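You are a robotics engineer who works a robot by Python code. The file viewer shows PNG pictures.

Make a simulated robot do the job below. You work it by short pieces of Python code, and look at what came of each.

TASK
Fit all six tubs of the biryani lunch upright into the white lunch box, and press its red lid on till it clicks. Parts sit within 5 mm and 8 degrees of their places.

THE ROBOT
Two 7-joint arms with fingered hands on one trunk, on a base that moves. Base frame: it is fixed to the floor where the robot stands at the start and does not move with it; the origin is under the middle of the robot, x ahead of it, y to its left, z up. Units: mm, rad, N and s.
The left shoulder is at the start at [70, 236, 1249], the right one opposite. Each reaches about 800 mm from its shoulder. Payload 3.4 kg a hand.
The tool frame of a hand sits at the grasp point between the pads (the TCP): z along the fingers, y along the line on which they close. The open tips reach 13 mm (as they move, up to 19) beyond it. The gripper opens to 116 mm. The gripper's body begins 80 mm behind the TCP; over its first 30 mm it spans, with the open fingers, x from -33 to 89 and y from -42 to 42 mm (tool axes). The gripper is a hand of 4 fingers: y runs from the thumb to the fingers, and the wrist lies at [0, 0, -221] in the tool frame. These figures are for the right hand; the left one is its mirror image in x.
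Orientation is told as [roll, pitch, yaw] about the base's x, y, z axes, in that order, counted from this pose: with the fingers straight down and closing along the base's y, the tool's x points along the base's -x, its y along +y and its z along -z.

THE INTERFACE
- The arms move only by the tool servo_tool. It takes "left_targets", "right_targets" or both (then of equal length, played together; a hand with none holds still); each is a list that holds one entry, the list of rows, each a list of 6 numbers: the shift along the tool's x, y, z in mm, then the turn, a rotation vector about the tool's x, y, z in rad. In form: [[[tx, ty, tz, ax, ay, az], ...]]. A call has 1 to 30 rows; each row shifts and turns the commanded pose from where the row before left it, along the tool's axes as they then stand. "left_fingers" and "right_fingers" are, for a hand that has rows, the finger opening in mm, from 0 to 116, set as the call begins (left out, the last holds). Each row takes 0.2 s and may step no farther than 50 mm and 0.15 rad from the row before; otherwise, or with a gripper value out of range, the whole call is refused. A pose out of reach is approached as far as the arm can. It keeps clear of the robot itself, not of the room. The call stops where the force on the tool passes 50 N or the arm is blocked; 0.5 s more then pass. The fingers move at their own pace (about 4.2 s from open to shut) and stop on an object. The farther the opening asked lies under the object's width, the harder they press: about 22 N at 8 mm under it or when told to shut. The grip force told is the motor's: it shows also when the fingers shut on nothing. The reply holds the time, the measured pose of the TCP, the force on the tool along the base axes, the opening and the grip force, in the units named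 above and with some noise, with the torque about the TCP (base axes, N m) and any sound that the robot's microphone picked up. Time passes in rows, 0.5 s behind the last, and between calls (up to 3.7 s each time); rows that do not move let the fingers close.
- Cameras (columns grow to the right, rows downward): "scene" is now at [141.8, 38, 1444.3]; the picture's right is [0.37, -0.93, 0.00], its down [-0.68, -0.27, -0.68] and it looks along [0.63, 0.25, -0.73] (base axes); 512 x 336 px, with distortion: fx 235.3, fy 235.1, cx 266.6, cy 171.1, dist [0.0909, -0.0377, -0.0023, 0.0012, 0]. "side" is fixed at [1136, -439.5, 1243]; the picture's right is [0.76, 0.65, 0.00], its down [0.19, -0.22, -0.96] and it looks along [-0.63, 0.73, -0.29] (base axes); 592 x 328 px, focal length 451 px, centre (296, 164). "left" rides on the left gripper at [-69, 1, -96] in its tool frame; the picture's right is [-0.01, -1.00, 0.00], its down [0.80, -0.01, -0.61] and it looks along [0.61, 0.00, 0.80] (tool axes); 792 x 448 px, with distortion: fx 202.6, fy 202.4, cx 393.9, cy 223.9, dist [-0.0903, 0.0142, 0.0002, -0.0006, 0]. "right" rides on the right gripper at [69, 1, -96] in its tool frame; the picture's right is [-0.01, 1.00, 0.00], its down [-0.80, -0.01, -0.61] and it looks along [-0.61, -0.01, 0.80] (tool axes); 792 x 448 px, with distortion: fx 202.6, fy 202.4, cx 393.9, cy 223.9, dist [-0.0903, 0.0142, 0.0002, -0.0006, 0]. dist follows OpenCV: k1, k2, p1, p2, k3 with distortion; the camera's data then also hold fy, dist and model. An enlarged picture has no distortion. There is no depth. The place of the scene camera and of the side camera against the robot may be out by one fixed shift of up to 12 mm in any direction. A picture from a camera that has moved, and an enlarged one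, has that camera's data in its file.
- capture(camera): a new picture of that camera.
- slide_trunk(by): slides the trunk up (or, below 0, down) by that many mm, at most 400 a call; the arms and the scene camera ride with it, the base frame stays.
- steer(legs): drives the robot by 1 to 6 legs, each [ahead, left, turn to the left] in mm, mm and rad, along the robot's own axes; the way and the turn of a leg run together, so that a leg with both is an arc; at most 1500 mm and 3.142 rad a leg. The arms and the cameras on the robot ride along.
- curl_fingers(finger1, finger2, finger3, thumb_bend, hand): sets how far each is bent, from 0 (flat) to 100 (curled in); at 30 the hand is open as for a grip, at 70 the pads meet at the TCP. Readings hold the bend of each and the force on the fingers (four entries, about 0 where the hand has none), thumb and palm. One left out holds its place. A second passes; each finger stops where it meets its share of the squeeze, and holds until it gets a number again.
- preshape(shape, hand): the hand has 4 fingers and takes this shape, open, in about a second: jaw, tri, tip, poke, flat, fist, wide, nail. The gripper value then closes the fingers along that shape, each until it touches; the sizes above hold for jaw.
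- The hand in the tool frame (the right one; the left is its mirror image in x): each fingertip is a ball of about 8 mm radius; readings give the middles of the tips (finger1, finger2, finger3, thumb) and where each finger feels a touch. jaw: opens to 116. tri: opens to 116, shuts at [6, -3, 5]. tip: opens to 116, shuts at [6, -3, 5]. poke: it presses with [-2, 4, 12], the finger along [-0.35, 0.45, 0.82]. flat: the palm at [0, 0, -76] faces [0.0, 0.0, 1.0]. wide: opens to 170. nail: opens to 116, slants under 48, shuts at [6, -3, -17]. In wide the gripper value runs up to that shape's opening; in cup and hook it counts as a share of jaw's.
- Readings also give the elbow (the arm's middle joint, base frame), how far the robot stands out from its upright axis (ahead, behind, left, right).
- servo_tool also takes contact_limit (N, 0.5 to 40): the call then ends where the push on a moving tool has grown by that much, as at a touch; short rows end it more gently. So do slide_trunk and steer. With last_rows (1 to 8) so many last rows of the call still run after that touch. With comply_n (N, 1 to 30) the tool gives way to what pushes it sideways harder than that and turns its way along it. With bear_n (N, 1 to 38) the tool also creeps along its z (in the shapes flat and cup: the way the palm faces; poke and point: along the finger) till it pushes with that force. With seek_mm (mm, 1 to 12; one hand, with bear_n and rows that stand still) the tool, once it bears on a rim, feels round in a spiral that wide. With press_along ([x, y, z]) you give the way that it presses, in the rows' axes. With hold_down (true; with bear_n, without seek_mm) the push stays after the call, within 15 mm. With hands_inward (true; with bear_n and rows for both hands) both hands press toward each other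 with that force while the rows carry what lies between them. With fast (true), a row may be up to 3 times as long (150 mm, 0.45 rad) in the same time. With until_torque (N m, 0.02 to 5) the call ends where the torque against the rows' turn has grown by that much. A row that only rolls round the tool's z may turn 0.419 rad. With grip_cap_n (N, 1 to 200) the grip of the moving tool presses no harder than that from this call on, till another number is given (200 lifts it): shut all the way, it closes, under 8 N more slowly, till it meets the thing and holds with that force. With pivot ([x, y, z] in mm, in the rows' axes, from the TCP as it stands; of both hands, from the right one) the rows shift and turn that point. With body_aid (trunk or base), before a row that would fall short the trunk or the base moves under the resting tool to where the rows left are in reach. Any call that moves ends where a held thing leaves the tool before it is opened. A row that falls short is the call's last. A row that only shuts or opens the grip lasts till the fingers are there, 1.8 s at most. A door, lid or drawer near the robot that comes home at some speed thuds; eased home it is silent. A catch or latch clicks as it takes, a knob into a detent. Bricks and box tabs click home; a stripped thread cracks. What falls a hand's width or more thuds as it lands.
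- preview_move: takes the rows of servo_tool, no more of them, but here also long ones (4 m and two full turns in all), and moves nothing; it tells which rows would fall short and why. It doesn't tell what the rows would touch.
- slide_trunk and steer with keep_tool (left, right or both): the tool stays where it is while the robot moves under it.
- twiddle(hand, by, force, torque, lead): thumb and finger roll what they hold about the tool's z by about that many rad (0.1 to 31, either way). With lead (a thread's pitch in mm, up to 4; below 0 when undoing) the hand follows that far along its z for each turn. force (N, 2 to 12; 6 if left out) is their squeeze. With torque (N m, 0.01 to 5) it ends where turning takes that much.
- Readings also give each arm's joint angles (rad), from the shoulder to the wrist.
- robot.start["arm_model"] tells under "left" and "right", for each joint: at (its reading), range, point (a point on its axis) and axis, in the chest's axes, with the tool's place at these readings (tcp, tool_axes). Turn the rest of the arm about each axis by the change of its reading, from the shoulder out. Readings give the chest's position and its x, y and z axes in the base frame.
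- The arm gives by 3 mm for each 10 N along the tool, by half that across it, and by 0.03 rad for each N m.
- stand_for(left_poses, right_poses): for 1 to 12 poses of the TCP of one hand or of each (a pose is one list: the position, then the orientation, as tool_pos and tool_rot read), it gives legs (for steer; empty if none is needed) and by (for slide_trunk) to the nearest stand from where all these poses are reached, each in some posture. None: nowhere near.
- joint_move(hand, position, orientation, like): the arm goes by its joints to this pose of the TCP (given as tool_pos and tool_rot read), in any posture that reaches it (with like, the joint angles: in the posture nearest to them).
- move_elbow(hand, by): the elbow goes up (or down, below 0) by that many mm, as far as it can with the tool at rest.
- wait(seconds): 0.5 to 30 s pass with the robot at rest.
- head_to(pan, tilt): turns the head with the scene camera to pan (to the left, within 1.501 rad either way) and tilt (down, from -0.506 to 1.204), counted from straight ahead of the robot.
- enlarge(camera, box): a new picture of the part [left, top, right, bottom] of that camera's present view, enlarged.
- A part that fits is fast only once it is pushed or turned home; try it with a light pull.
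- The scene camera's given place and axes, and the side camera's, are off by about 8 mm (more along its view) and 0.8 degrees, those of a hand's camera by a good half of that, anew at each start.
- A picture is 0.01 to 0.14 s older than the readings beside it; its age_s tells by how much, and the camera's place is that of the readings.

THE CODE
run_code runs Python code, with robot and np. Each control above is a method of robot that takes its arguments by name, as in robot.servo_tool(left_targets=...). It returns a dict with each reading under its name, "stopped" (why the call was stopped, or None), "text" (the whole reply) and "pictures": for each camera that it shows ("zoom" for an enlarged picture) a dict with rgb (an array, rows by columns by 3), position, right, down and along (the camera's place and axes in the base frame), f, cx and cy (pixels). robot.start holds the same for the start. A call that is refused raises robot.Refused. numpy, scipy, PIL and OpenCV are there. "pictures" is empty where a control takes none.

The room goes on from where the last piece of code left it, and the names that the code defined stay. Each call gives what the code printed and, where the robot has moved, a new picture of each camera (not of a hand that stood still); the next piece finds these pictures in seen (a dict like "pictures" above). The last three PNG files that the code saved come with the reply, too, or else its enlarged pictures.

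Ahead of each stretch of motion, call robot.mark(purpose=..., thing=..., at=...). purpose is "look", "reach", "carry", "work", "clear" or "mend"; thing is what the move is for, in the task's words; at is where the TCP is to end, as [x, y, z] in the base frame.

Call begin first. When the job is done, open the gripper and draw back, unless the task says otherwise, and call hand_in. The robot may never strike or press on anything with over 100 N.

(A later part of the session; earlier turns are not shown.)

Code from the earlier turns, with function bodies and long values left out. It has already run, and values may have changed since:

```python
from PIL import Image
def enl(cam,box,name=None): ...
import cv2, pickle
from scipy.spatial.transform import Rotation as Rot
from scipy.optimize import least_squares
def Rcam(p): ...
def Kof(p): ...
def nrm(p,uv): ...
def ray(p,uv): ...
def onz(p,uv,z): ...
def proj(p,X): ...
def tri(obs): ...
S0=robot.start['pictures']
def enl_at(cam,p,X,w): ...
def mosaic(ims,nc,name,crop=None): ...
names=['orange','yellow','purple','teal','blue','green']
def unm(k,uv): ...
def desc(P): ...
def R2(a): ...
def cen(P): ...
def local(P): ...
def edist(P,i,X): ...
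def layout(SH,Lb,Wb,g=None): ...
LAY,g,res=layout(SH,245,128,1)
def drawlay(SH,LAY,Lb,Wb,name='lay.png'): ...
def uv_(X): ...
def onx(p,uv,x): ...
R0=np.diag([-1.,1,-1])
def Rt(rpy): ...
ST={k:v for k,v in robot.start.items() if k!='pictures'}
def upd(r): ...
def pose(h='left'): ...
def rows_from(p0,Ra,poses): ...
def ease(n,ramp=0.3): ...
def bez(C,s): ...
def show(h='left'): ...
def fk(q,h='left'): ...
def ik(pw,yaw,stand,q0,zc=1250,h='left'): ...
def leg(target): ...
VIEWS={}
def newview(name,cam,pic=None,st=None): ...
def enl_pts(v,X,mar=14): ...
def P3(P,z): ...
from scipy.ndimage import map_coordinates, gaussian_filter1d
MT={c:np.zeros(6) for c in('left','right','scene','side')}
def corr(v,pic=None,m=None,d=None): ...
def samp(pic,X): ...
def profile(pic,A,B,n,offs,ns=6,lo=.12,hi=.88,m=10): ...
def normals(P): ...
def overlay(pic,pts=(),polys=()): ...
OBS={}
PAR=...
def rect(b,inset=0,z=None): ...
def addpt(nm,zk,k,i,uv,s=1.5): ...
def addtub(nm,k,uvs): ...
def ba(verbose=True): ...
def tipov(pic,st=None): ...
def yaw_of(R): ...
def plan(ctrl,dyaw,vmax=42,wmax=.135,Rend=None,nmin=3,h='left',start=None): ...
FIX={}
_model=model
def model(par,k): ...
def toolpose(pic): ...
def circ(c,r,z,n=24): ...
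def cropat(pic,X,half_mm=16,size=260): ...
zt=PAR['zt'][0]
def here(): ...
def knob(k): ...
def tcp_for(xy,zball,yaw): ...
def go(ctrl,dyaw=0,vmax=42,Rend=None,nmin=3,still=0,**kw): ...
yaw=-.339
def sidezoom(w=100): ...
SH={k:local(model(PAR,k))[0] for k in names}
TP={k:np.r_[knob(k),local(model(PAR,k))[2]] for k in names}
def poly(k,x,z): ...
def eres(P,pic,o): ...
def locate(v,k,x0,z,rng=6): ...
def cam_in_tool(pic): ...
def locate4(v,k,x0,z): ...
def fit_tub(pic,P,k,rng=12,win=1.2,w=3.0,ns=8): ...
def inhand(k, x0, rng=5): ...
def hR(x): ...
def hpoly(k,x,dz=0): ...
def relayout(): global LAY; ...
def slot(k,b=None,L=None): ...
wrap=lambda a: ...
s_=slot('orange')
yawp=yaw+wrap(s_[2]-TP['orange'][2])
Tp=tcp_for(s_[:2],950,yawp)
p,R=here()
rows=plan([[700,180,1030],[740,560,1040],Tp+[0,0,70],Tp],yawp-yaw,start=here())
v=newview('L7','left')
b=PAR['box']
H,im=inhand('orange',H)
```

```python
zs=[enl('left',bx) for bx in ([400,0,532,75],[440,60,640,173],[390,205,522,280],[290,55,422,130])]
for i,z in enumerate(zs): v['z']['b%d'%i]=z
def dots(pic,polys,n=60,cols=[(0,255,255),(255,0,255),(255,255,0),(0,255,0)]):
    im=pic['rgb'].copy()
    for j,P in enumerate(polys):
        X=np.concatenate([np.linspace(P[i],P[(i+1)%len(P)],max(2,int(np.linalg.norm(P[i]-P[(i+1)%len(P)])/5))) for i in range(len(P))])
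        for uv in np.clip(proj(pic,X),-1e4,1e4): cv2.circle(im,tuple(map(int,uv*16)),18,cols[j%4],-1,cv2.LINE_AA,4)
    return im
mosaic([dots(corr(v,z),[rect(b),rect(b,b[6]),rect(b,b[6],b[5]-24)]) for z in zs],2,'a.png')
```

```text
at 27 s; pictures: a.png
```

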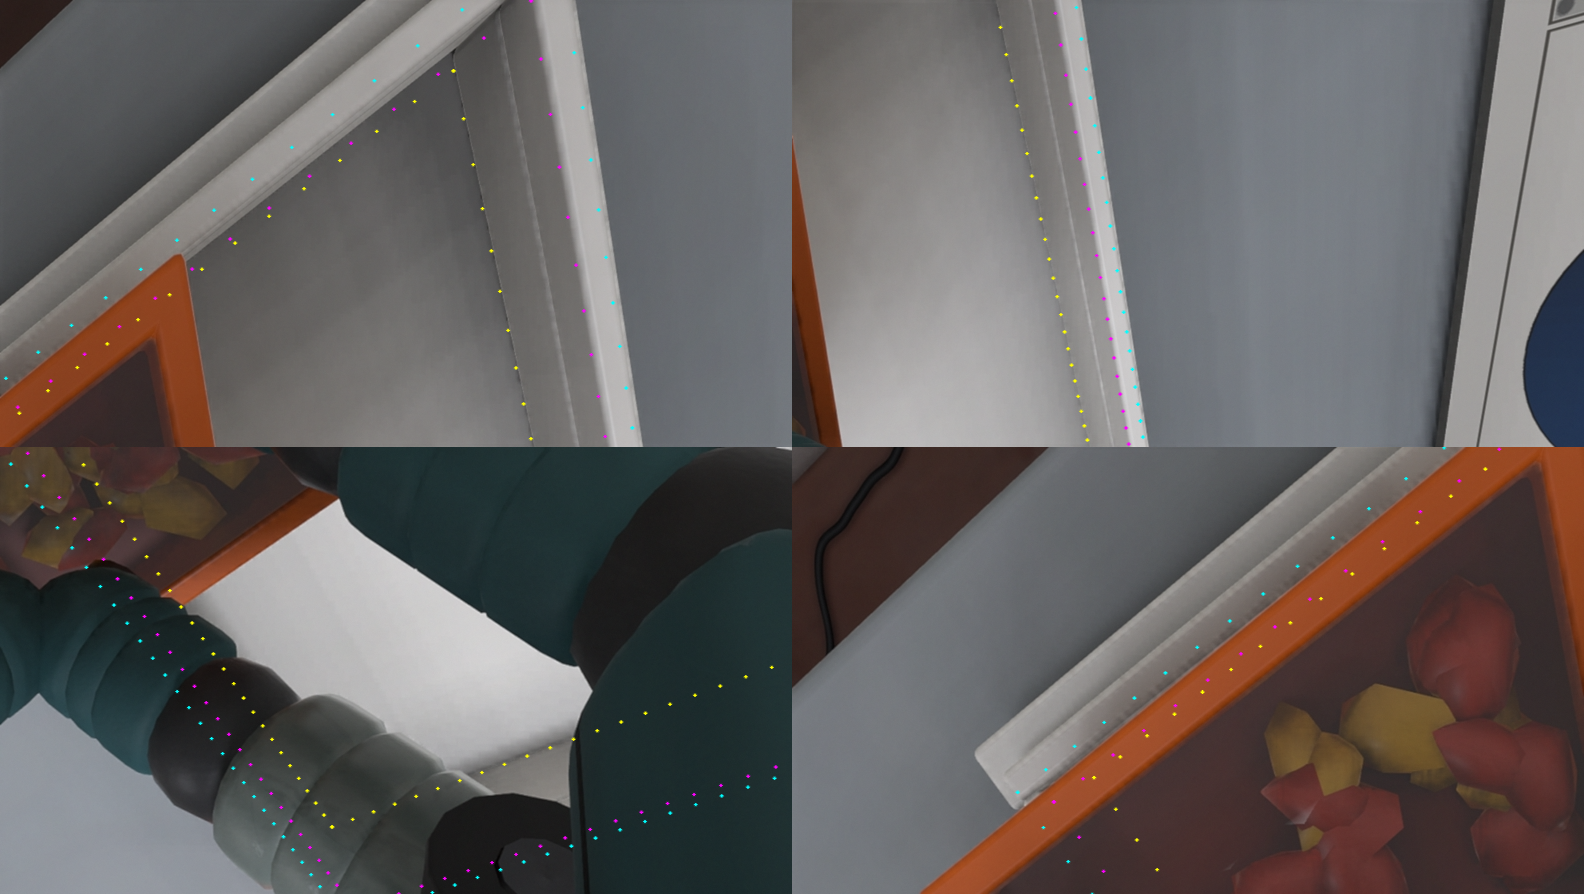

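```python
def fit_box(pic,b,win=1.0,edges=range(4)):
    P=rect(b);N=normals(P);offs=np.arange(-9,6.01,.1);oo=[];oi=[];W=int(round(b[6]*10))
    for i in edges:
        ns=20 if i%2==0 else 12
        c,g,ok,C=profile(pic,P[i],P[(i+1)%4],N[i],offs,ns,.04,.96)
        L=np.log(c.mean(2)+10);gs=gaussian_filter1d(L,1.5,axis=1,order=1)*10
        white=(c.min(2)>85)&((c.max(2)-c.min(2))<.12*c.max(2))&(c[...,0]>=c[...,2]-3)
        for s in range(ns):
            for lst,o0,sg in((oo,0,-1),(oi,-b[6],1)):
                m=np.where(np.abs(offs-o0)<win)[0];j=m[np.argmax(sg*gs[s,m])]
                ins=j+sg*np.arange(6,W-6);out=c[s,j-sg*10]
                if ok[s,m].all() and j not in(m[0],m[-1]) and sg*gs[s,j]>.12 and white[s,ins].all() and np.ptp(out)<.2*out.max() and out.max()>45:
                    uv=proj(pic,C[s]+offs[j]*N[i])[0];lst.append((i,uv,nrm(pic,uv)[0]))
    return oo,oi
b=PAR['box'].copy();b[6]=3;b[:2]+=R2(b[2])@[1.7,-.7]
ims=[];OBS['L7','box']=[];OBS['L7','boxin']=[]
for z in zs:
    oo,oi=fit_box(corr(v,z),b,edges=(0,1));OBS['L7','box']+=oo;OBS['L7','boxin']+=oi;ims.append(overlay(corr(v,z),oo+oi))
w=VIEWS['L2'];oo,oi=fit_box(corr(w,w['z']['box']),np.r_[PAR['box'][:6],3],1.5);ims.append(overlay(corr(w,w['z']['box']),oo+oi));OBS['L2','box']=oo;OBS['L2','boxin']=oi
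PAR['dep']=np.array([24.])
def model(par,k):
    if k=='floor': return rect(par['box'],par['box'][6],par['box'][5]-par['dep'][0])
    return FIX[k] if k in FIX else _model(par,k)
OBS['L7','floor']=[(i,np.array(uv),nrm(zs[j],uv)[0]) for j,i,uv in[(0,0,(458,85)),(0,0,(492,250)),(0,0,(528,425)),(2,3,(460,773-447)),(2,3,(570,739-447))]]
PAR['box']=b
ba()
for k in names: print(k,*desc(model(PAR,k)),knob(k))
mosaic(ims,2,'a.png')
```

```text
zt [905.82] +- [0.46]
box [587.84 753.54   1.86 247.89 132.59 890.7    3.96] +- [0.57 0.61 0.   0.56 0.23 0.66 0.1 ]
lid [603.93 432.54   2.04 256.94 142.28 905.73] +- [0.46 0.55 0.   0.71 0.51 0.58]
dep [24.76] +- [0.71]
mleft [-2.25  2.37  4.94 -1.16  6.5  -2.13] +- [0.45 0.47 0.65 1.6  1.19 1.41]
mright [ 5.71  1.56 -0.15 -0.56 -3.22 -1.29] +- [0.91 0.98 1.04 1.36 1.48 1.47]
mscene [-12.    -2.91   4.52   5.4   -1.7    0.2 ] +- [1.29 1.46 1.36 2.18 2.14 1.86]
mside [-4.6   1.87  9.42 -2.27 -1.57 -2.64] +- [1.88 1.86 2.48 2.75 2.71 3.13]
dD0 [-0.21  0.09  0.26 -0.18 -0.12 -0.2 ] +- [1.47 1.47 1.48 2.41 2.41 2.41]
dL1 [-0.23  0.21 -0.2  -0.7  -0.83 -0.56] +- [0.31 0.31 0.27 1.14 1.03 1.04]
dL2 [ 0.29  0.08  0.26 -0.32  1.96  0.69] +- [0.28 0.28 0.28 1.17 1.06 1.04]
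dL6 [-0.11 -0.27 -0.09  0.81 -0.23 -0.56] +- [0.29 0.3  0.33 1.37 1.4  1.39]
dL7 [ 0.02  0.01  0.11  0.11 -0.31  0.24] +- [0.34 0.34 0.34 1.42 1.41 1.45]
dR0 [ 0.3   0.36 -0.39 -0.57  0.19  1.68] +- [0.89 0.82 0.86 1.48 1.47 1.32]
dR1 [-0.07  0.06  0.01 -0.96 -0.85 -0.1 ] +- [0.33 0.33 0.34 1.07 1.04 1.06]
dR2 [ 0.13 -0.06  0.01  1.11  0.49 -0.62] +- [0.33 0.33 0.34 1.07 1.05 1.08]
dS0 [-0.15  1.01 -0.5  -0.59  0.22 -0.56] +- [1.06 1.11 1.1  1.76 1.71 1.54]
dS1 [-0.13 -0.5   0.31  0.51 -0.25  0.32] +- [1.   1.11 1.07 1.79 1.71 1.55]
dS2 [-0.27 -0.64  0.31  0.5  -0.1   0.26] +- [1.02 1.17 1.15 1.98 1.82 1.58]
{'R0 orange': 0.04, 'R0 yellow': 0.08, 'R0 purple': 0.06, 'R0 teal': 0.1, 'R0 blue': 0.08, 'R0 green': 0.08, 'S0 orange': 0.09, 'S0 yellow': 0.05, 'S0 purple': 0.04, 'S0 teal': 0.07, 'S0 blue': 0.06, 'S0 green': 0.11, 'L1 orange': 0.07, 'L1 yellow': 0.2, 'L1 teal': 0.13, 'S1 orange': 0.07, 'S1 yellow': 0.08, 'S1 teal': 0.06, 'S1 blue': 0.05, 'S1 green': 0.13, 'R1 orange': 0.19, 'R1 yellow': 0.08, 'R1 teal': 0.1, 'R1 blue': 0.07, 'L2 orange': 0.21, 'L2 teal': 0.22, 'L2 yellow': 0.19, 'S2 orange': 0.05, 'S2 green': 0.04, 'R2 orange': 0.21, 'R2 yellow': 0.13, 'R2 blue': 0.05, 'L6 yellow': 0.06, 'L7 box': 0.05, 'L7 boxin': 0.22, 'L2 box': 0.14, 'L2 boxin': 0.09, 'L7 floor': 0.59, 'D0 box 0': 0.23, 'D0 box 1': 0.38, 'D0 box 2': 0.22, 'D0 box 3': 0.09, 'D0 lid 0': 1.23, 'D0 lid 1': 0.52, 'D0 lid 2': 0.38, 'D0 lid 3': 0.19, 'L1 lid 0': 0.57, 'L1 lid 1': 0.82, 'L1 lid 2': 0.3, 'L1 lid 3': 0.19, 'L1 box 0': 0.41, 'L1 box 1': 0.59, 'L1 box 3': 0.46, 'R0 box 0': 2.0, 'R0 box 3': 2.09, 'R0 lid 1': 0.49, 'R0 lid 2': 0.63, 'S0 lid 0': 0.18, 'S0 lid 1': 0.39, 'S0 lid 3': 0.28, 'D0 teal 0': 1.23, 'D0 teal 3': 0.38, 'D0 teal 2': 1.01, 'D0 teal 1': 0.21, 'D0 blue 2': 0.14, 'D0 blue 1':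 0.12, 'D0 blue 0': 0.12, 'D0 blue 3': 0.59, 'D0 green 1': 0.38, 'D0 green 0': 0.26, 'D0 green 3': 0.26, 'D0 green 2': 0.11, 'L2 tips2 0': 0.69, 'L2 tips2 1': 0.45, 'L2 tips2 2': 0.03, 'L2 tips2 3': 0.17, 'D0 tips2 0': 0.9, 'D0 tips2 1': 0.16, 'D0 tips2 2': 0.98, 'D0 tips2 3': 0.2, 'L2 box 0': 0.18, 'L2 box 1': 0.55, 'L2 box 2': 0.33, 'L2 box 3': 0.42, 'L2 lid 0': 1.0, 'L2 lid 1': 0.41, 'S2 tips2 0': 0.46, 'S2 tips2 1': 0.6, 'S2 tips2 2': 0.16, 'S2 tips2 3': 0.58, 'R2 tips2 0': 0.45, 'R2 tips2 1': 0.34, 'R2 tips2 2': 0.69, 'R2 tips2 3': 0.89}
orange [95.   51.42 86.95 70.91] [ 90.08  78.07 115.64  76.21] 5383.318884941986 [624.54 142.8 ]
yellow [114.67  73.22  77.92  55.95] [ 72.01  73.08  94.44 120.47] 5895.46781748035 [671.66  45.17]
purple [55.43 56.12 74.52 68.87] [ 90.07 108.04  83.97  77.92] 3988.088616283472 [675.15 -94.12]
teal [62.37 49.44 85.98 73.03] [106.85  89.97 103.79  59.39] 4244.308592870904 [732.78 174.24]
blue [44.37 69.66 76.5  51.68] [102.29 106.12  61.48  90.11] 3461.3403397284783 [795.7   76.24]
green [92.88 51.48 75.11 69.65] [ 73.86  89.99 101.86  94.29] 4998.806832184688 [792.18 -26.79]
at 27 s; pictures: a.png
```

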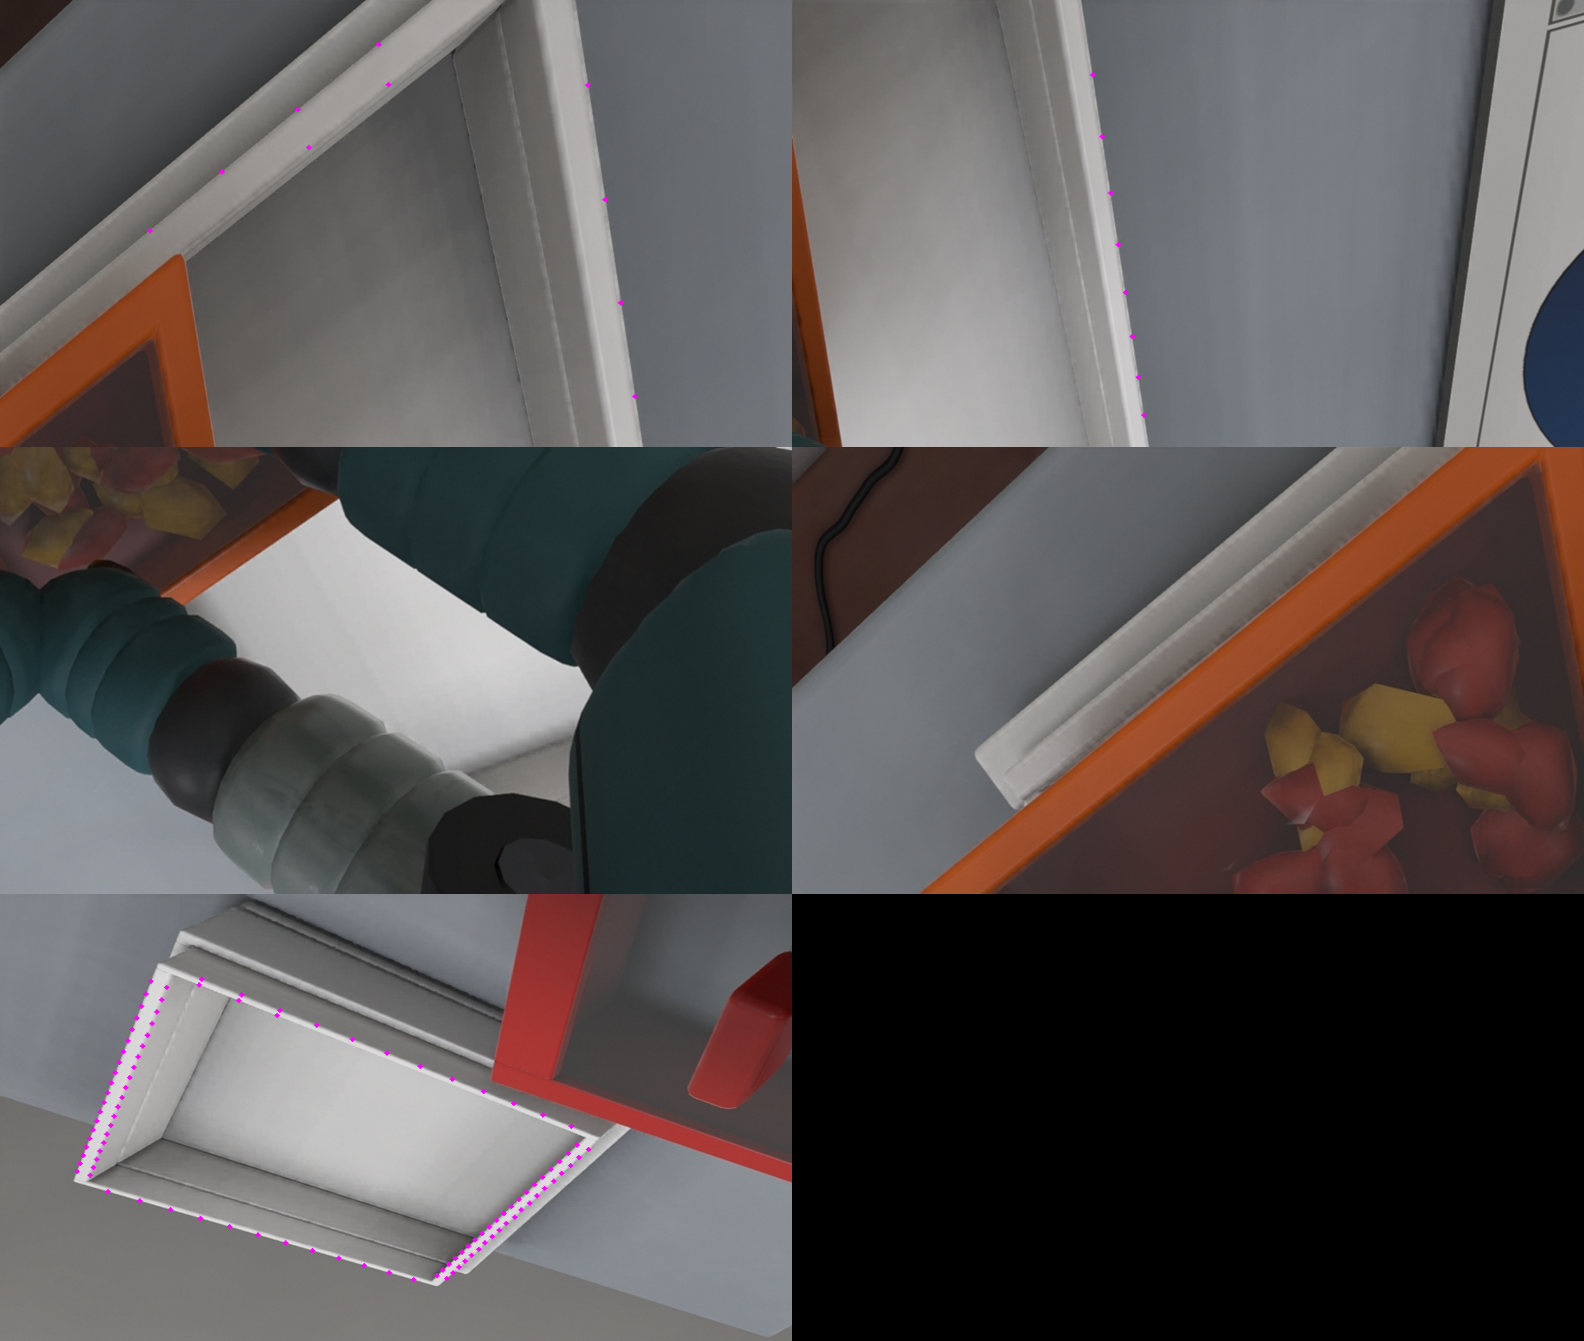

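```python
PAR['ledge']=np.array([3.,10.])
def model(par,k):
    if k=='floor': return rect(par['box'],par['box'][6],par['box'][5]-par['dep'][0])
    if k=='ledge': return rect(par['box'],-par['ledge'][0],par['box'][5]-par['ledge'][1])
    return FIX[k] if k in FIX else _model(par,k)
addpt('L7','b3','ledge',2,(974-792,753-447),2)
OBS['L7','ledge']=[(i,np.array(uv),nrm(zs[j],uv)[0]) for j,i,uv in[(0,1,(366,0)),(0,1,(0,307)),(3,1,(1338-792,0)),(3,2,(1012-792,803-447))]]
addpt('L2','box','ledge',0,(179,38),2);addpt('L2','box','ledge',2,(467,380),2)
addpt('D0','box','ledge',0,(415,241));addpt('D0','box','ledge',1,(478,105))
addpt('L1','box','ledge',0,(382,64),2);addpt('L1','box','ledge',1,(98,362),2);addpt('L1','box','ledge',3,(688,317),2)
b=PAR['box'];OBS['L7','box']=[];OBS['L7','boxin']=[]
for z in zs:
    oo,oi=fit_box(corr(v,z),b,edges=(0,1));OBS['L7','box']+=oo;OBS['L7','boxin']+=oi
for n in('L2','L1'):
    w=VIEWS[n];OBS[n,'box'],OBS[n,'boxin']=fit_box(corr(w,w['z']['box']),b,1.2)
ba(False);b=PAR['box'];print(b,np.degrees(b[2]),PAR['ledge'],PAR['dep'],PAR['zt'],MT['left'],v['d'])
mosaic([dots(corr(v,z),[rect(b),rect(b,b[6]),model(PAR,'floor'),model(PAR,'ledge')]) for z in zs],2,'a.png')
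for k in names: SH[k]=local(model(PAR,k))[0];SH[k]=SH[k]-SH[k].mean(0)
relayout()
d={'cam':'side','pic':S0['side'],'d':VIEWS['D0']['d']};zz=corr(d,enl('side',[375,115,474,170]))
p,R=toolpose(corr(v,m=np.zeros(6)))
Image.fromarray(dots(zz,[p+hpoly('orange',H)@R.T,p+hpoly('orange',H,-32)@R.T,rect(b)])).resize((1184,656)).save('b.png')
```

```text
[587.43 753.85   1.86 247.02 132.92 890.62   3.95] 106.56796230151271 [4.49 8.73] [24.36] [905.77] [-2.16  2.44  5.14 -0.58  6.7  -2.92] [ 0.07 -0.08  0.22  0.14 -0.18  0.29]
gaps [1.58 1.58] res 0.14
at 27 s; pictures: a.png, b.png
```

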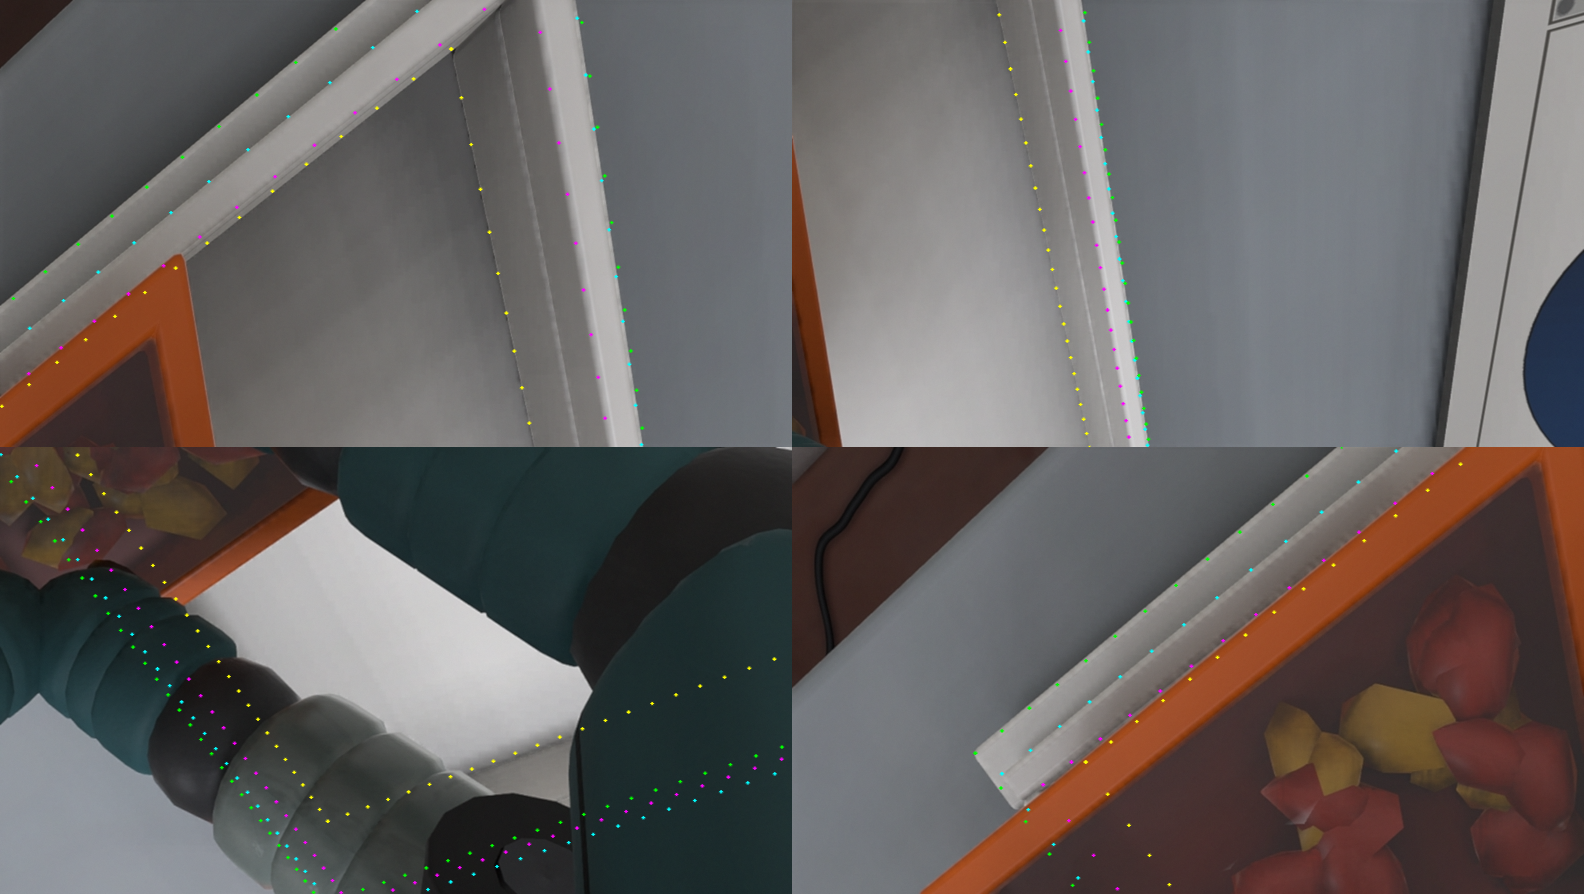

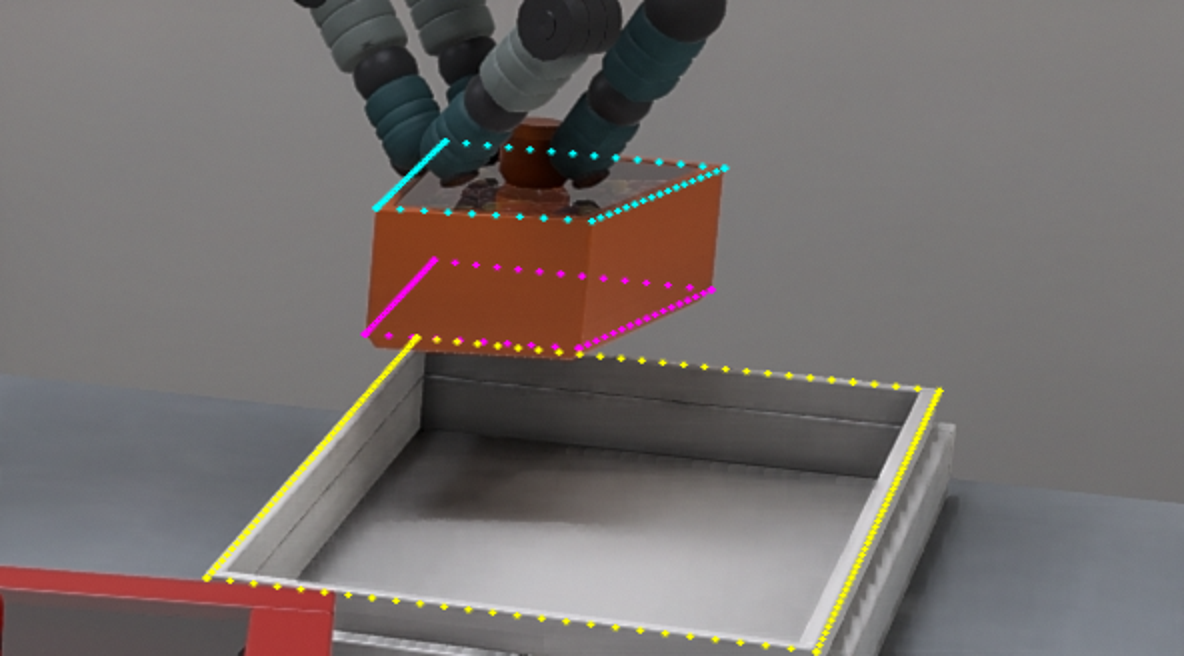

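```python
def inhand(k,x0,rng=5,zp=14.3):
    v={'cam':'left','pic':cam_in_tool(robot.capture(camera='left')['pictures']['left'])}
    x=np.array(x0,float);pic=cam_in_tool(enl_pts(v,hpoly(k,x),18))
    for it in range(3):
        o,dd=fit_tub(pic,hpoly(k,x),k,rng=rng if it==0 else .6,win=2.5 if it==0 else .8,ns=12);x[:3]+=dd
        def f(y):
            e=eres(hpoly(k,y),pic,o)/.2
            return np.r_[.5*np.sign(e)*np.sqrt(np.log1p(e*e)),(y[2]-zp)/1.,y[4]/.015,y[5]/.03]
        x=least_squares(f,x).x
    print('inhand',k,x[:3],np.degrees(x[3:]),np.bincount([a[0] for a in o],minlength=4),np.median(abs(eres(hpoly(k,x),pic,o))).round(2))
    return x,overlay(pic,o,[hpoly(k,x),circ([0,0],6,16)@hR(x).T+x[:3]])
def tub_now(v,H):
    p,R=toolpose(corr(v,m=np.zeros(6)));Rw=R@hR(H);return p+R@H[:3],np.arctan2(Rw[1,0],Rw[0,0]),Rw
def gaps(k,x,b):
    P=(poly(k,x,0)[:,:2]-b[:2])@R2(b[2]);return np.c_[b[3]/2-b[6]-abs(P[:,0]),b[4]/2-b[6]-abs(P[:,1])]
def relmove(v,piv,dxy,dyaw,dz,step=6,frac=.4,**kw):
    p,R=toolpose(corr(v,m=np.zeros(6)));n=max(2,int(np.ceil(abs(dz)/step*1.25)));s=ease(n,.2);poses=[]
    for u in s:
        w=min(1,u/frac);w=w*(2-w);Rz=Rot.from_euler('z',dyaw*w).as_matrix()
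        poses.append((piv+Rz@(p-piv)+np.r_[np.array(dxy)*w,dz*u],Rz@R))
    r=upd(robot.servo_tool(left_targets=[rows_from(p,R,poses)],**kw));show()
    print([l for l in r['text'].split('\n') if not l.startswith(('left','right_','t:','trunk','robot x','stands','chest','head'))]);return r
ZB=b[5]-PAR['dep'][0]+35
H,im=inhand('orange',H)
c,a,Rw=tub_now(v,H);s_=slot('orange');print(c,np.degrees(a),s_[:2],np.degrees(wrap(s_[2])),Rw[:,2],ZB)
robot.mark(purpose='carry',thing='orange tub',at=[*Tp[:2],916])
r=relmove(v,c,s_[:2]-c[:2],wrap(s_[2]-a),ZB+4-c[2],contact_limit=4)
def boxfit(v,b0,boxes,win=1.5,extra=()):
    zs=[corr(v,enl('left',bx)) for bx in boxes];b=b0.copy()
    for it in range(2):
        ob=[fit_box(z,b,win if it==0 else .8) for z in zs]
        def f(y):
            bb=b0.copy();bb[:3]+=y[:3];bb[5]+=y[3];r=[y/[2,2,.004,.7]]
            for z,(oo,oi) in zip(zs,ob):
                for o,P in((oo,rect(bb)),(oi,rect(bb,bb[6]))):
                    if o: e=eres(P,z,o)/.2;r.append(.6*np.sign(e)*np.sqrt(np.log1p(e*e)))
            return np.concatenate(r)
        y=least_squares(f,np.r_[b[:3]-b0[:3],b[5]-b0[5]],x_scale=[1,1,.01,1]).x;b=b0.copy();b[:3]+=y[:3];b[5]+=y[3]
    print('box shift',y[:2],np.degrees(y[2]).round(2),y[3].round(2),np.bincount([a[0] for oo,oi in ob for a in oo+oi],minlength=4))
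    ims=[]
    for z,(oo,oi) in zip(zs,ob):
        q=dict(z);q['rgb']=dots(z,[rect(b),rect(b,b[6])],cols=[(0,255,255)]*4);ims.append(overlay(q,oo+oi))
    return b,ims
v=newview('L8','left');H,im=inhand('orange',H)
bb,ims=boxfit(v,PAR['box'],[[280,0,600,181],[360,100,680,281]])
c,a,Rw=tub_now(v,H);print(c,gaps('orange',np.r_[c[:2],a],bb))
def sidebox():
    d={'cam':'side','pic':S0['side'],'d':VIEWS['D0']['d']};return corr(d,enl('side',[375,127,474,182]))
mosaic(ims+[im,sidebox()['rgb']],2,'a.png')
```

```text
inhand orange [-18.61   0.41  14.6 ] [-147.34    0.14    0.7 ] [ 3  5  8 12] 0.02
[537.01 813.75 946.04] -72.86931442332174 [537.19 815.13] -73.3792563595518 [0.   0.01 1.  ] 901.267980390307
t 29.2 stop None ('tool_pos', [532.7, 796.1, 919.2]) ('tool_rot', [0.003, -0.001, 1.291]) ('wrist_force', [0.0, 0.4, -1.5]) ('wrist_torque', [-0.05, 0.02, 0.03]) ('gripper_width', 12.7) ('grasp_force', 12.6) ('joint angles', [1.391, 2.201, -1.932, 1.265, -1.297, 1.126, -0.956]) ('elbow', [332.5, 599.4, 1266.1])
[]
inhand orange [-18.65   0.55  14.55] [-147.37    0.23    0.95] [ 3  6  9 12] 0.02
box shift [ 0.52 -0.87] 0.03 -0.03 [47 10  8  0]
[538.29 814.01 903.97] [[ 2.09  1.97]
 [97.11  2.11]
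 [86.42 52.41]
 [ 1.93 52.13]]
at 29 s; pictures: scene, left, side, a.png
```

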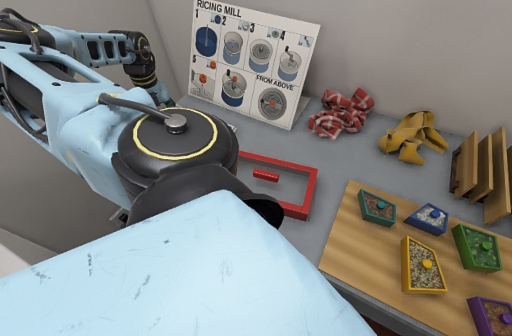

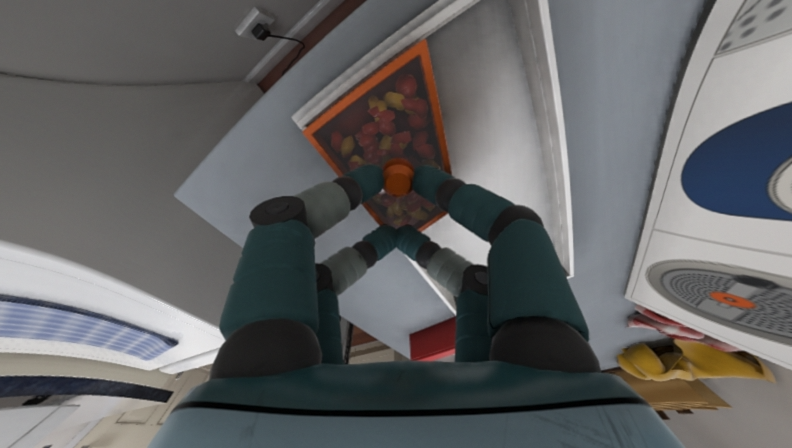

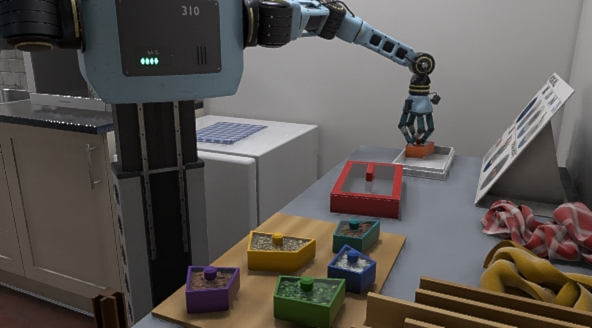

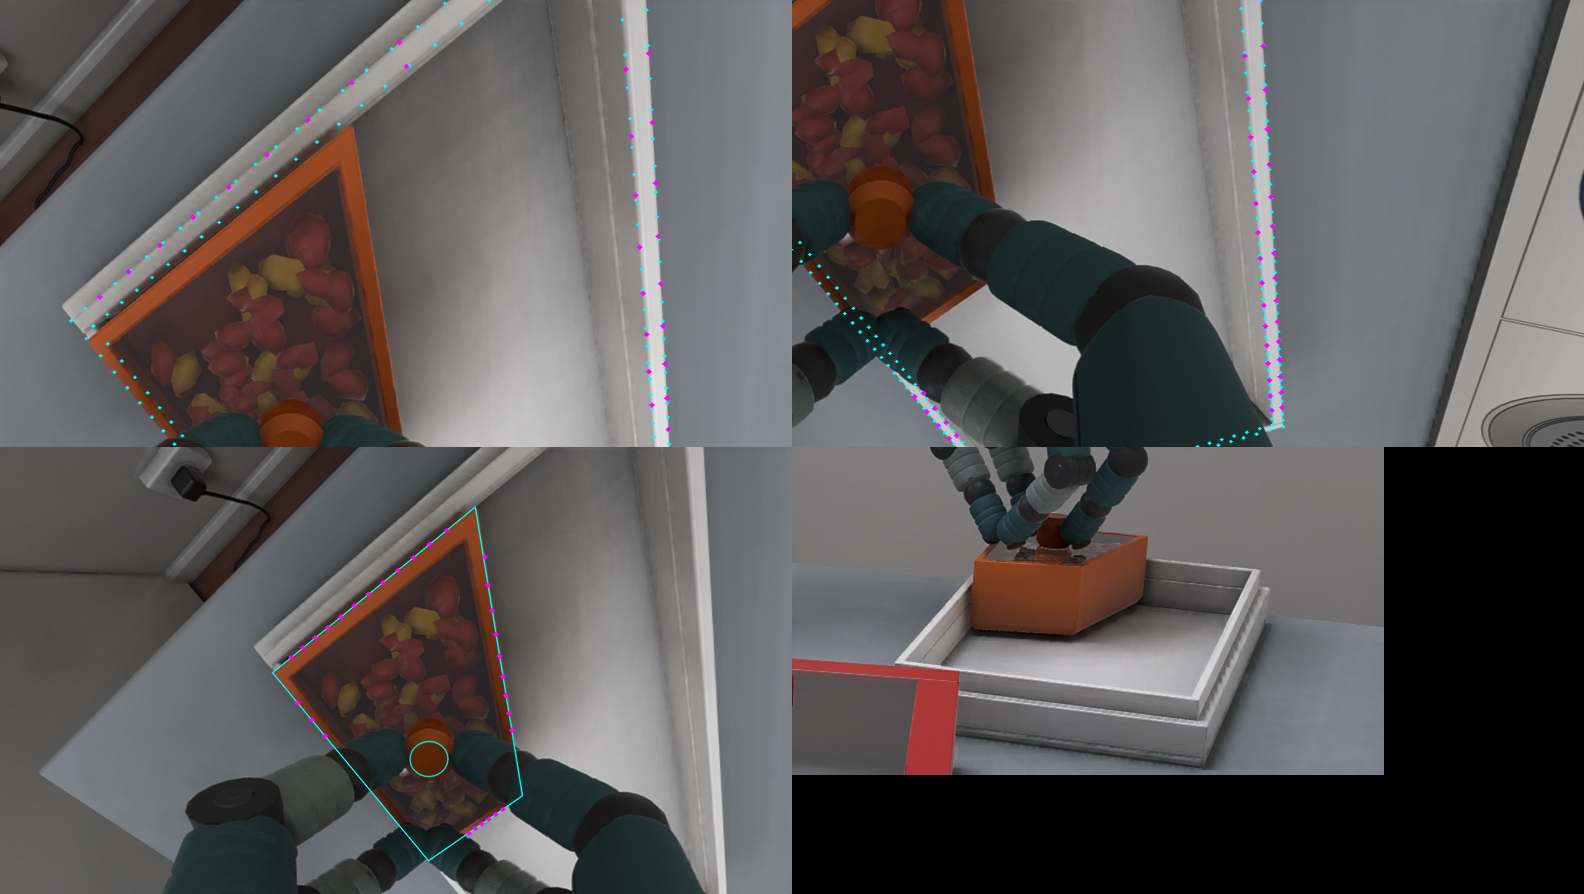

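```python
def snug(k,b,g=.7):
    L=LAY[k].copy();L[1]+=np.sign(L[1])*(1.6-g)
    if abs(L[0])>40: L[0]+=np.sign(L[0])*(1.6-g)
    return slot(k,b,{k:L})
s_=snug('orange',bb);print(s_[:2]-c[:2],np.degrees(wrap(s_[2]-a)))
r=relmove(v,c,s_[:2]-c[:2],wrap(s_[2]-a),-4.5,step=1.5,contact_limit=3)
print({k:ST.get('left_'+k) for k in('finger forces','fingertips','touch','bend')})
v=newview('L9','left');H,im=inhand('orange',H)
bb,ims=boxfit(v,PAR['box'],[[280,0,600,181],[360,100,680,281]])
c,a,Rw=tub_now(v,H);print(c,gaps('orange',np.r_[c[:2],a],bb))
mosaic([im,sidebox()['rgb']],2,'a.png')
```

```text
[-1.72  0.83] -0.03493526397305716
t 30.8 stop stopped in row 4 (left hand): the force on the tool changed by as much as was asked; the commanded pose now lies on the row's line, as far along as the tool got ('tool_pos', [531.1, 797.1, 916.4]) ('tool_rot', [0.003, -0.001, 1.289]) ('wrist_force', [-0.2, -0.3, -0.9]) ('wrist_torque', [-0.01, -0.01, -0.01]) ('gripper_width', 12.4) ('grasp_force', 13.0) ('joint angles', [1.396, 2.197, -1.946, 1.255, -1.292, 1.119, -0.967]) ('elbow', [334.2, 599.3, 1265.3])
["stopped in row 4 (left hand): the force on the tool changed by as much as was asked; the commanded pose now lies on the row's line, as far along as the tool got"]
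{'finger forces': [12.3, 0.1, 0.1, 0.0, 12.3, 0.0], 'fingertips': [[-18.8, 14.1, 4.1], [19.3, 5.7, 0.8], [18.9, -4.6, 0.6], [-19.7, -14.0, 3.8]], 'touch': [[-18.8, 8.8, 3.9], None, None, [-18.7, -9.4, 4.0]], 'bend': [66.0, 72.0, 72.0, 65.0]}
inhand orange [-18.65   0.63  14.46] [-147.47    0.03    0.2 ] [ 3  5  8 12] 0.02
box shift [1.01 0.05] 0.13 -0.16 [46  2  6  0]
[536.74 816.29 901.13] [[ 0.08  0.64]
 [95.11  0.59]
 [84.52 50.9 ]
 [ 0.06 53.47]]
at 31 s; pictures: scene, side, a.png
```

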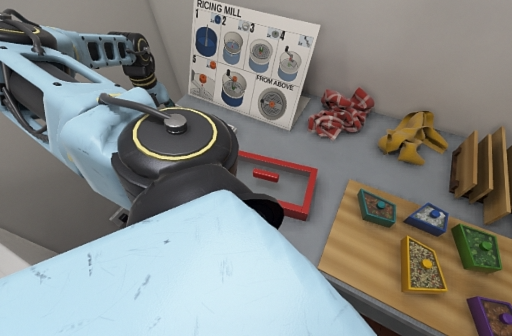

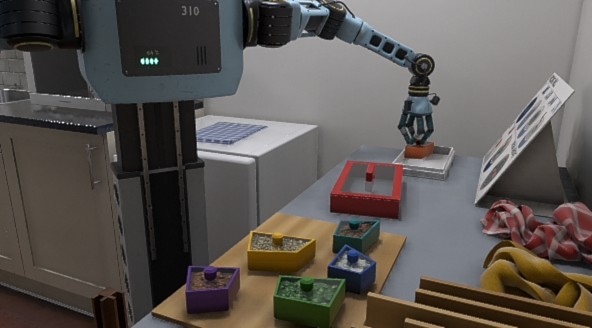

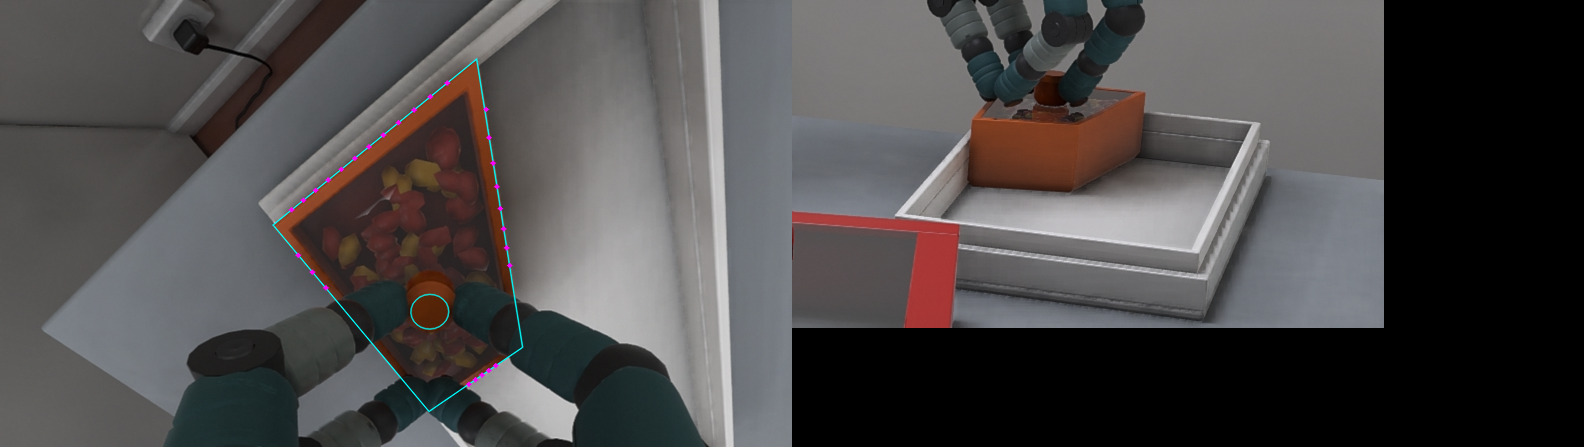

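```python
def release(k,h=75):
    p,R=here();robot.mark(purpose='clear',thing=k+' tub',at=list(p+[0,0,h]))
    rows=[[0.]*6]*3+rows_from(p,R,[(p+[0,0,h*u],R) for u in (.03,.14,.36,.62,.86,1)])
    r=upd(robot.servo_tool(left_targets=[rows],left_fingers=40));show();return r
r=release('orange')
PL={'orange':np.r_[c[:2],a]}
v=newview('L10','left')
bb,ims=boxfit(v,PAR['box'],[[280,0,600,181],[300,100,600,270]])
x,im=locate(v,'orange',PL['orange'],ZB+bb[5]-PAR['box'][5]);print(gaps('orange',x,bb))
def tobox(x,b): return np.r_[(x[:2]-b[:2])@R2(b[2]),x[2]-b[2]]
PL['orange']=tobox(x,bb)
s=newview('S10','scene');s['d']=VIEWS['S2']['d']
for k in ('yellow','teal','blue','green'):
    TP[k]=np.r_[knob(k),local(model(PAR,k))[2]];locate(s,k,TP[k],zt)
mosaic(ims+[im,sidebox()['rgb']],2,'a.png')
```

```text
t 34.0 stop None ('tool_pos', [531.4, 796.4, 992.0]) ('tool_rot', [0.003, -0.001, 1.289]) ('wrist_force', [-0.9, -0.5, 0.2]) ('wrist_torque', [0.0, 0.03, 0.02]) ('gripper_width', 39.8) ('grasp_force', 0.1) ('joint angles', [1.255, 2.285, -1.696, 1.33, -1.276, 1.271, -0.951]) ('elbow', [318.7, 587.9, 1296.4])
box shift [ 0.8  -0.31] 0.05 0.74 [24  5 21  7]
orange [536.67 815.84] -73.22 moved [-0.08 -0.46] 0.12 30 med 0.09
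[[ 0.36  0.48]
 [95.39  0.76]
 [84.62 51.04]
 [ 0.1  53.62]]
yellow [671.41  45.48] -154.62 moved [-0.31  0.29] -0.02 32 med 0.04
teal [732.51 174.51] -65.72 moved [-0.26  0.16] -0.13 32 med 0.02
blue [795.55  76.57] 92.16 moved [-0.23  0.19] -0.13 32 med 0.01
green [792.02 -26.47] -145.18 moved [-0.29  0.2 ] -0.05 32 med 0.01
at 34 s; pictures: scene, left, side, a.png
```

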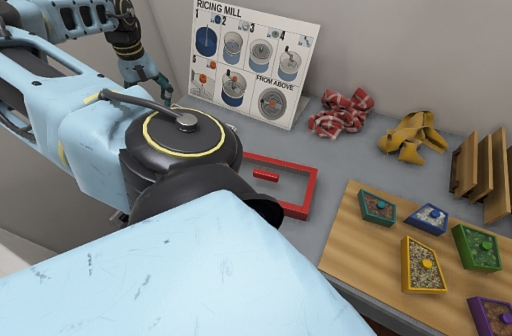

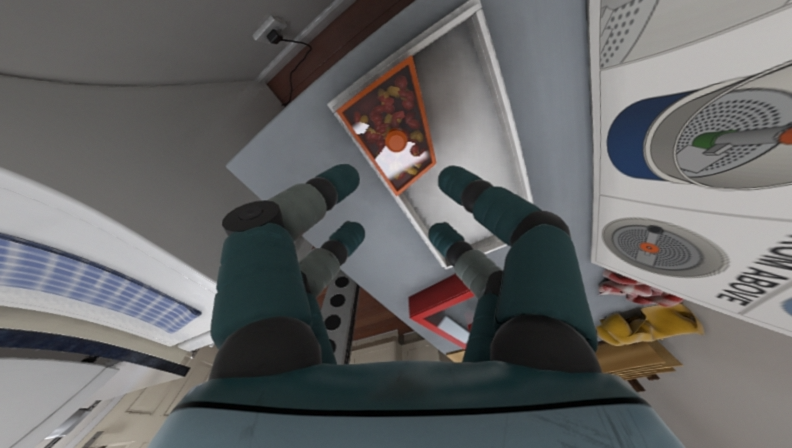

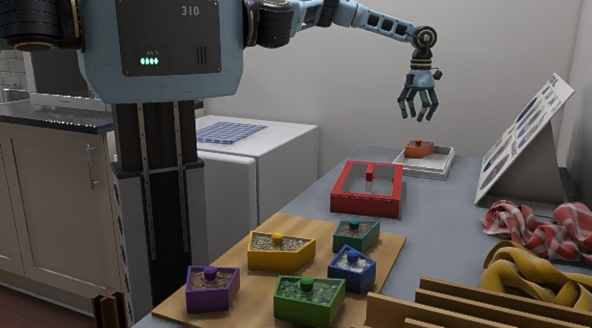

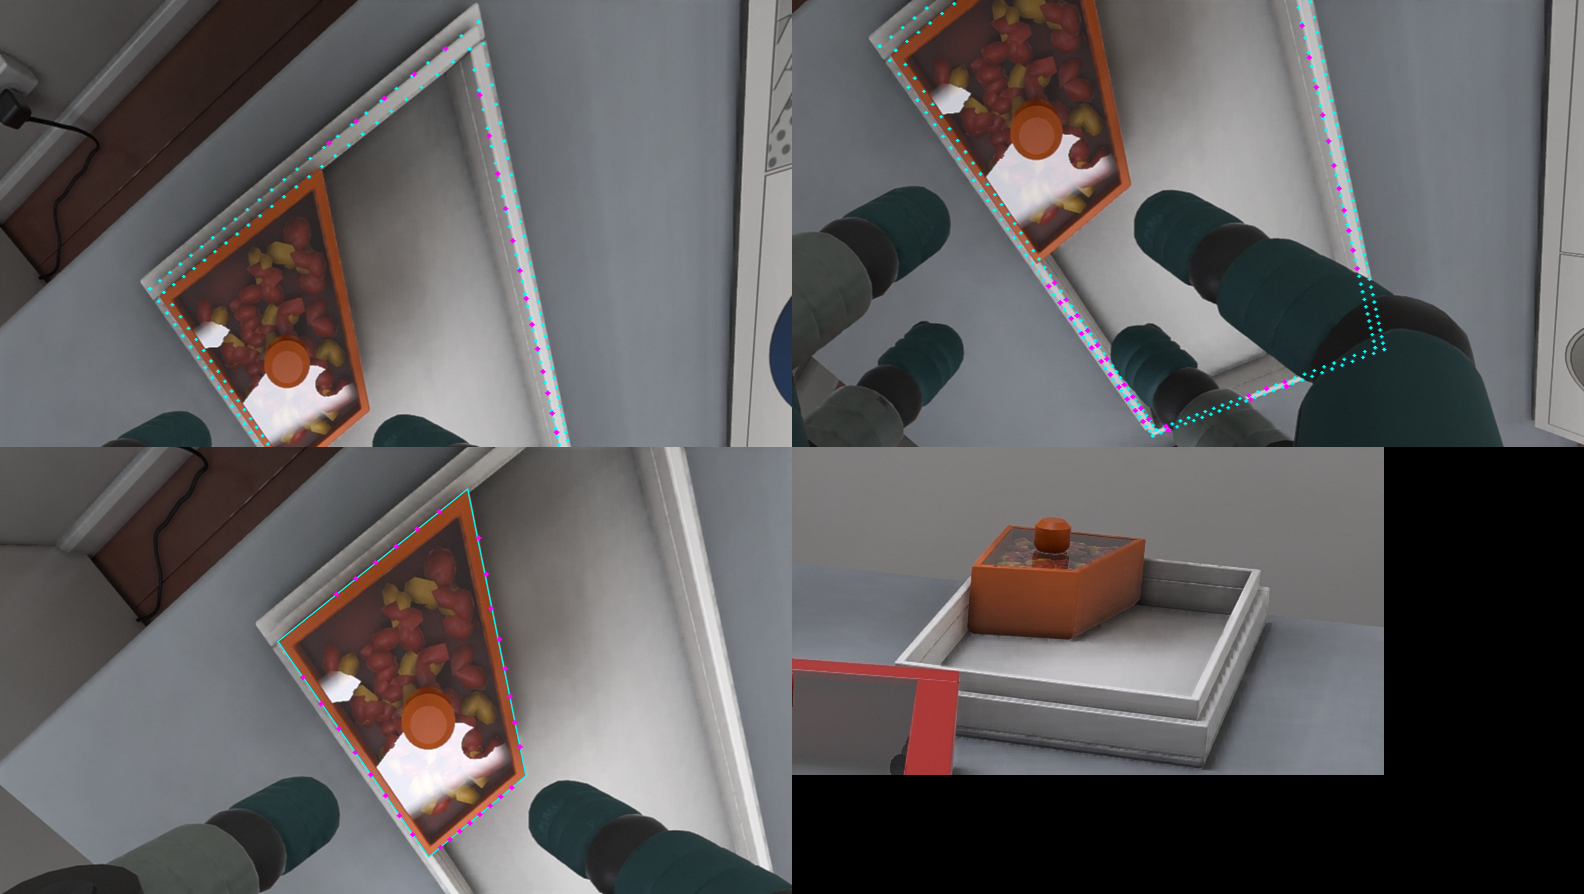

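```python
zt=PAR['zt'][0]
TP['purple']=np.r_[knob('purple'),local(model(PAR,'purple'))[2]]
def reach(k,yaw,via=([720,600,1030],[760,200,1040])):
    T=tcp_for(TP[k][:2],zt+9.3,yaw);robot.mark(purpose='reach',thing=k+' tub',at=list(T))
    go(list(via)+[T+[0,0,100],T+[0,0,27]],yaw-yaw_of(here()[1])+0)
    v=newview('Lh'+k,'left');TP[k],im=locate(v,k,TP[k],zt);print(locate4(v,k,TP[k],zt))
    Image.fromarray(im).save('a.png')
yaw=np.radians(-48);reach('purple',yaw)
```

```text
t 41.2 stop None ('tool_pos', [659.3, -82.4, 944.7]) ('tool_rot', [-0.001, 0.002, -0.835]) ('wrist_force', [1.0, 0.3, 0.0]) ('wrist_torque', [0.01, 0.02, -0.01]) ('gripper_width', 40.0) ('grasp_force', 0.1) ('joint angles', [1.276, 0.035, -1.456, 1.274, -1.881, 1.58, -0.848]) ('elbow', [628.0, 223.6, 1173.5])
30 rows ["left joints allow a turn about the tool's z of: [2.094, -4.014]"]
purple [675.36 -95.76] 49.99 moved [ 0.05 -1.65] 0.03 26 med 0.19
[675.21 -95.65   0.87 905.01]
at 41 s; pictures: scene, left, side, a.png
```

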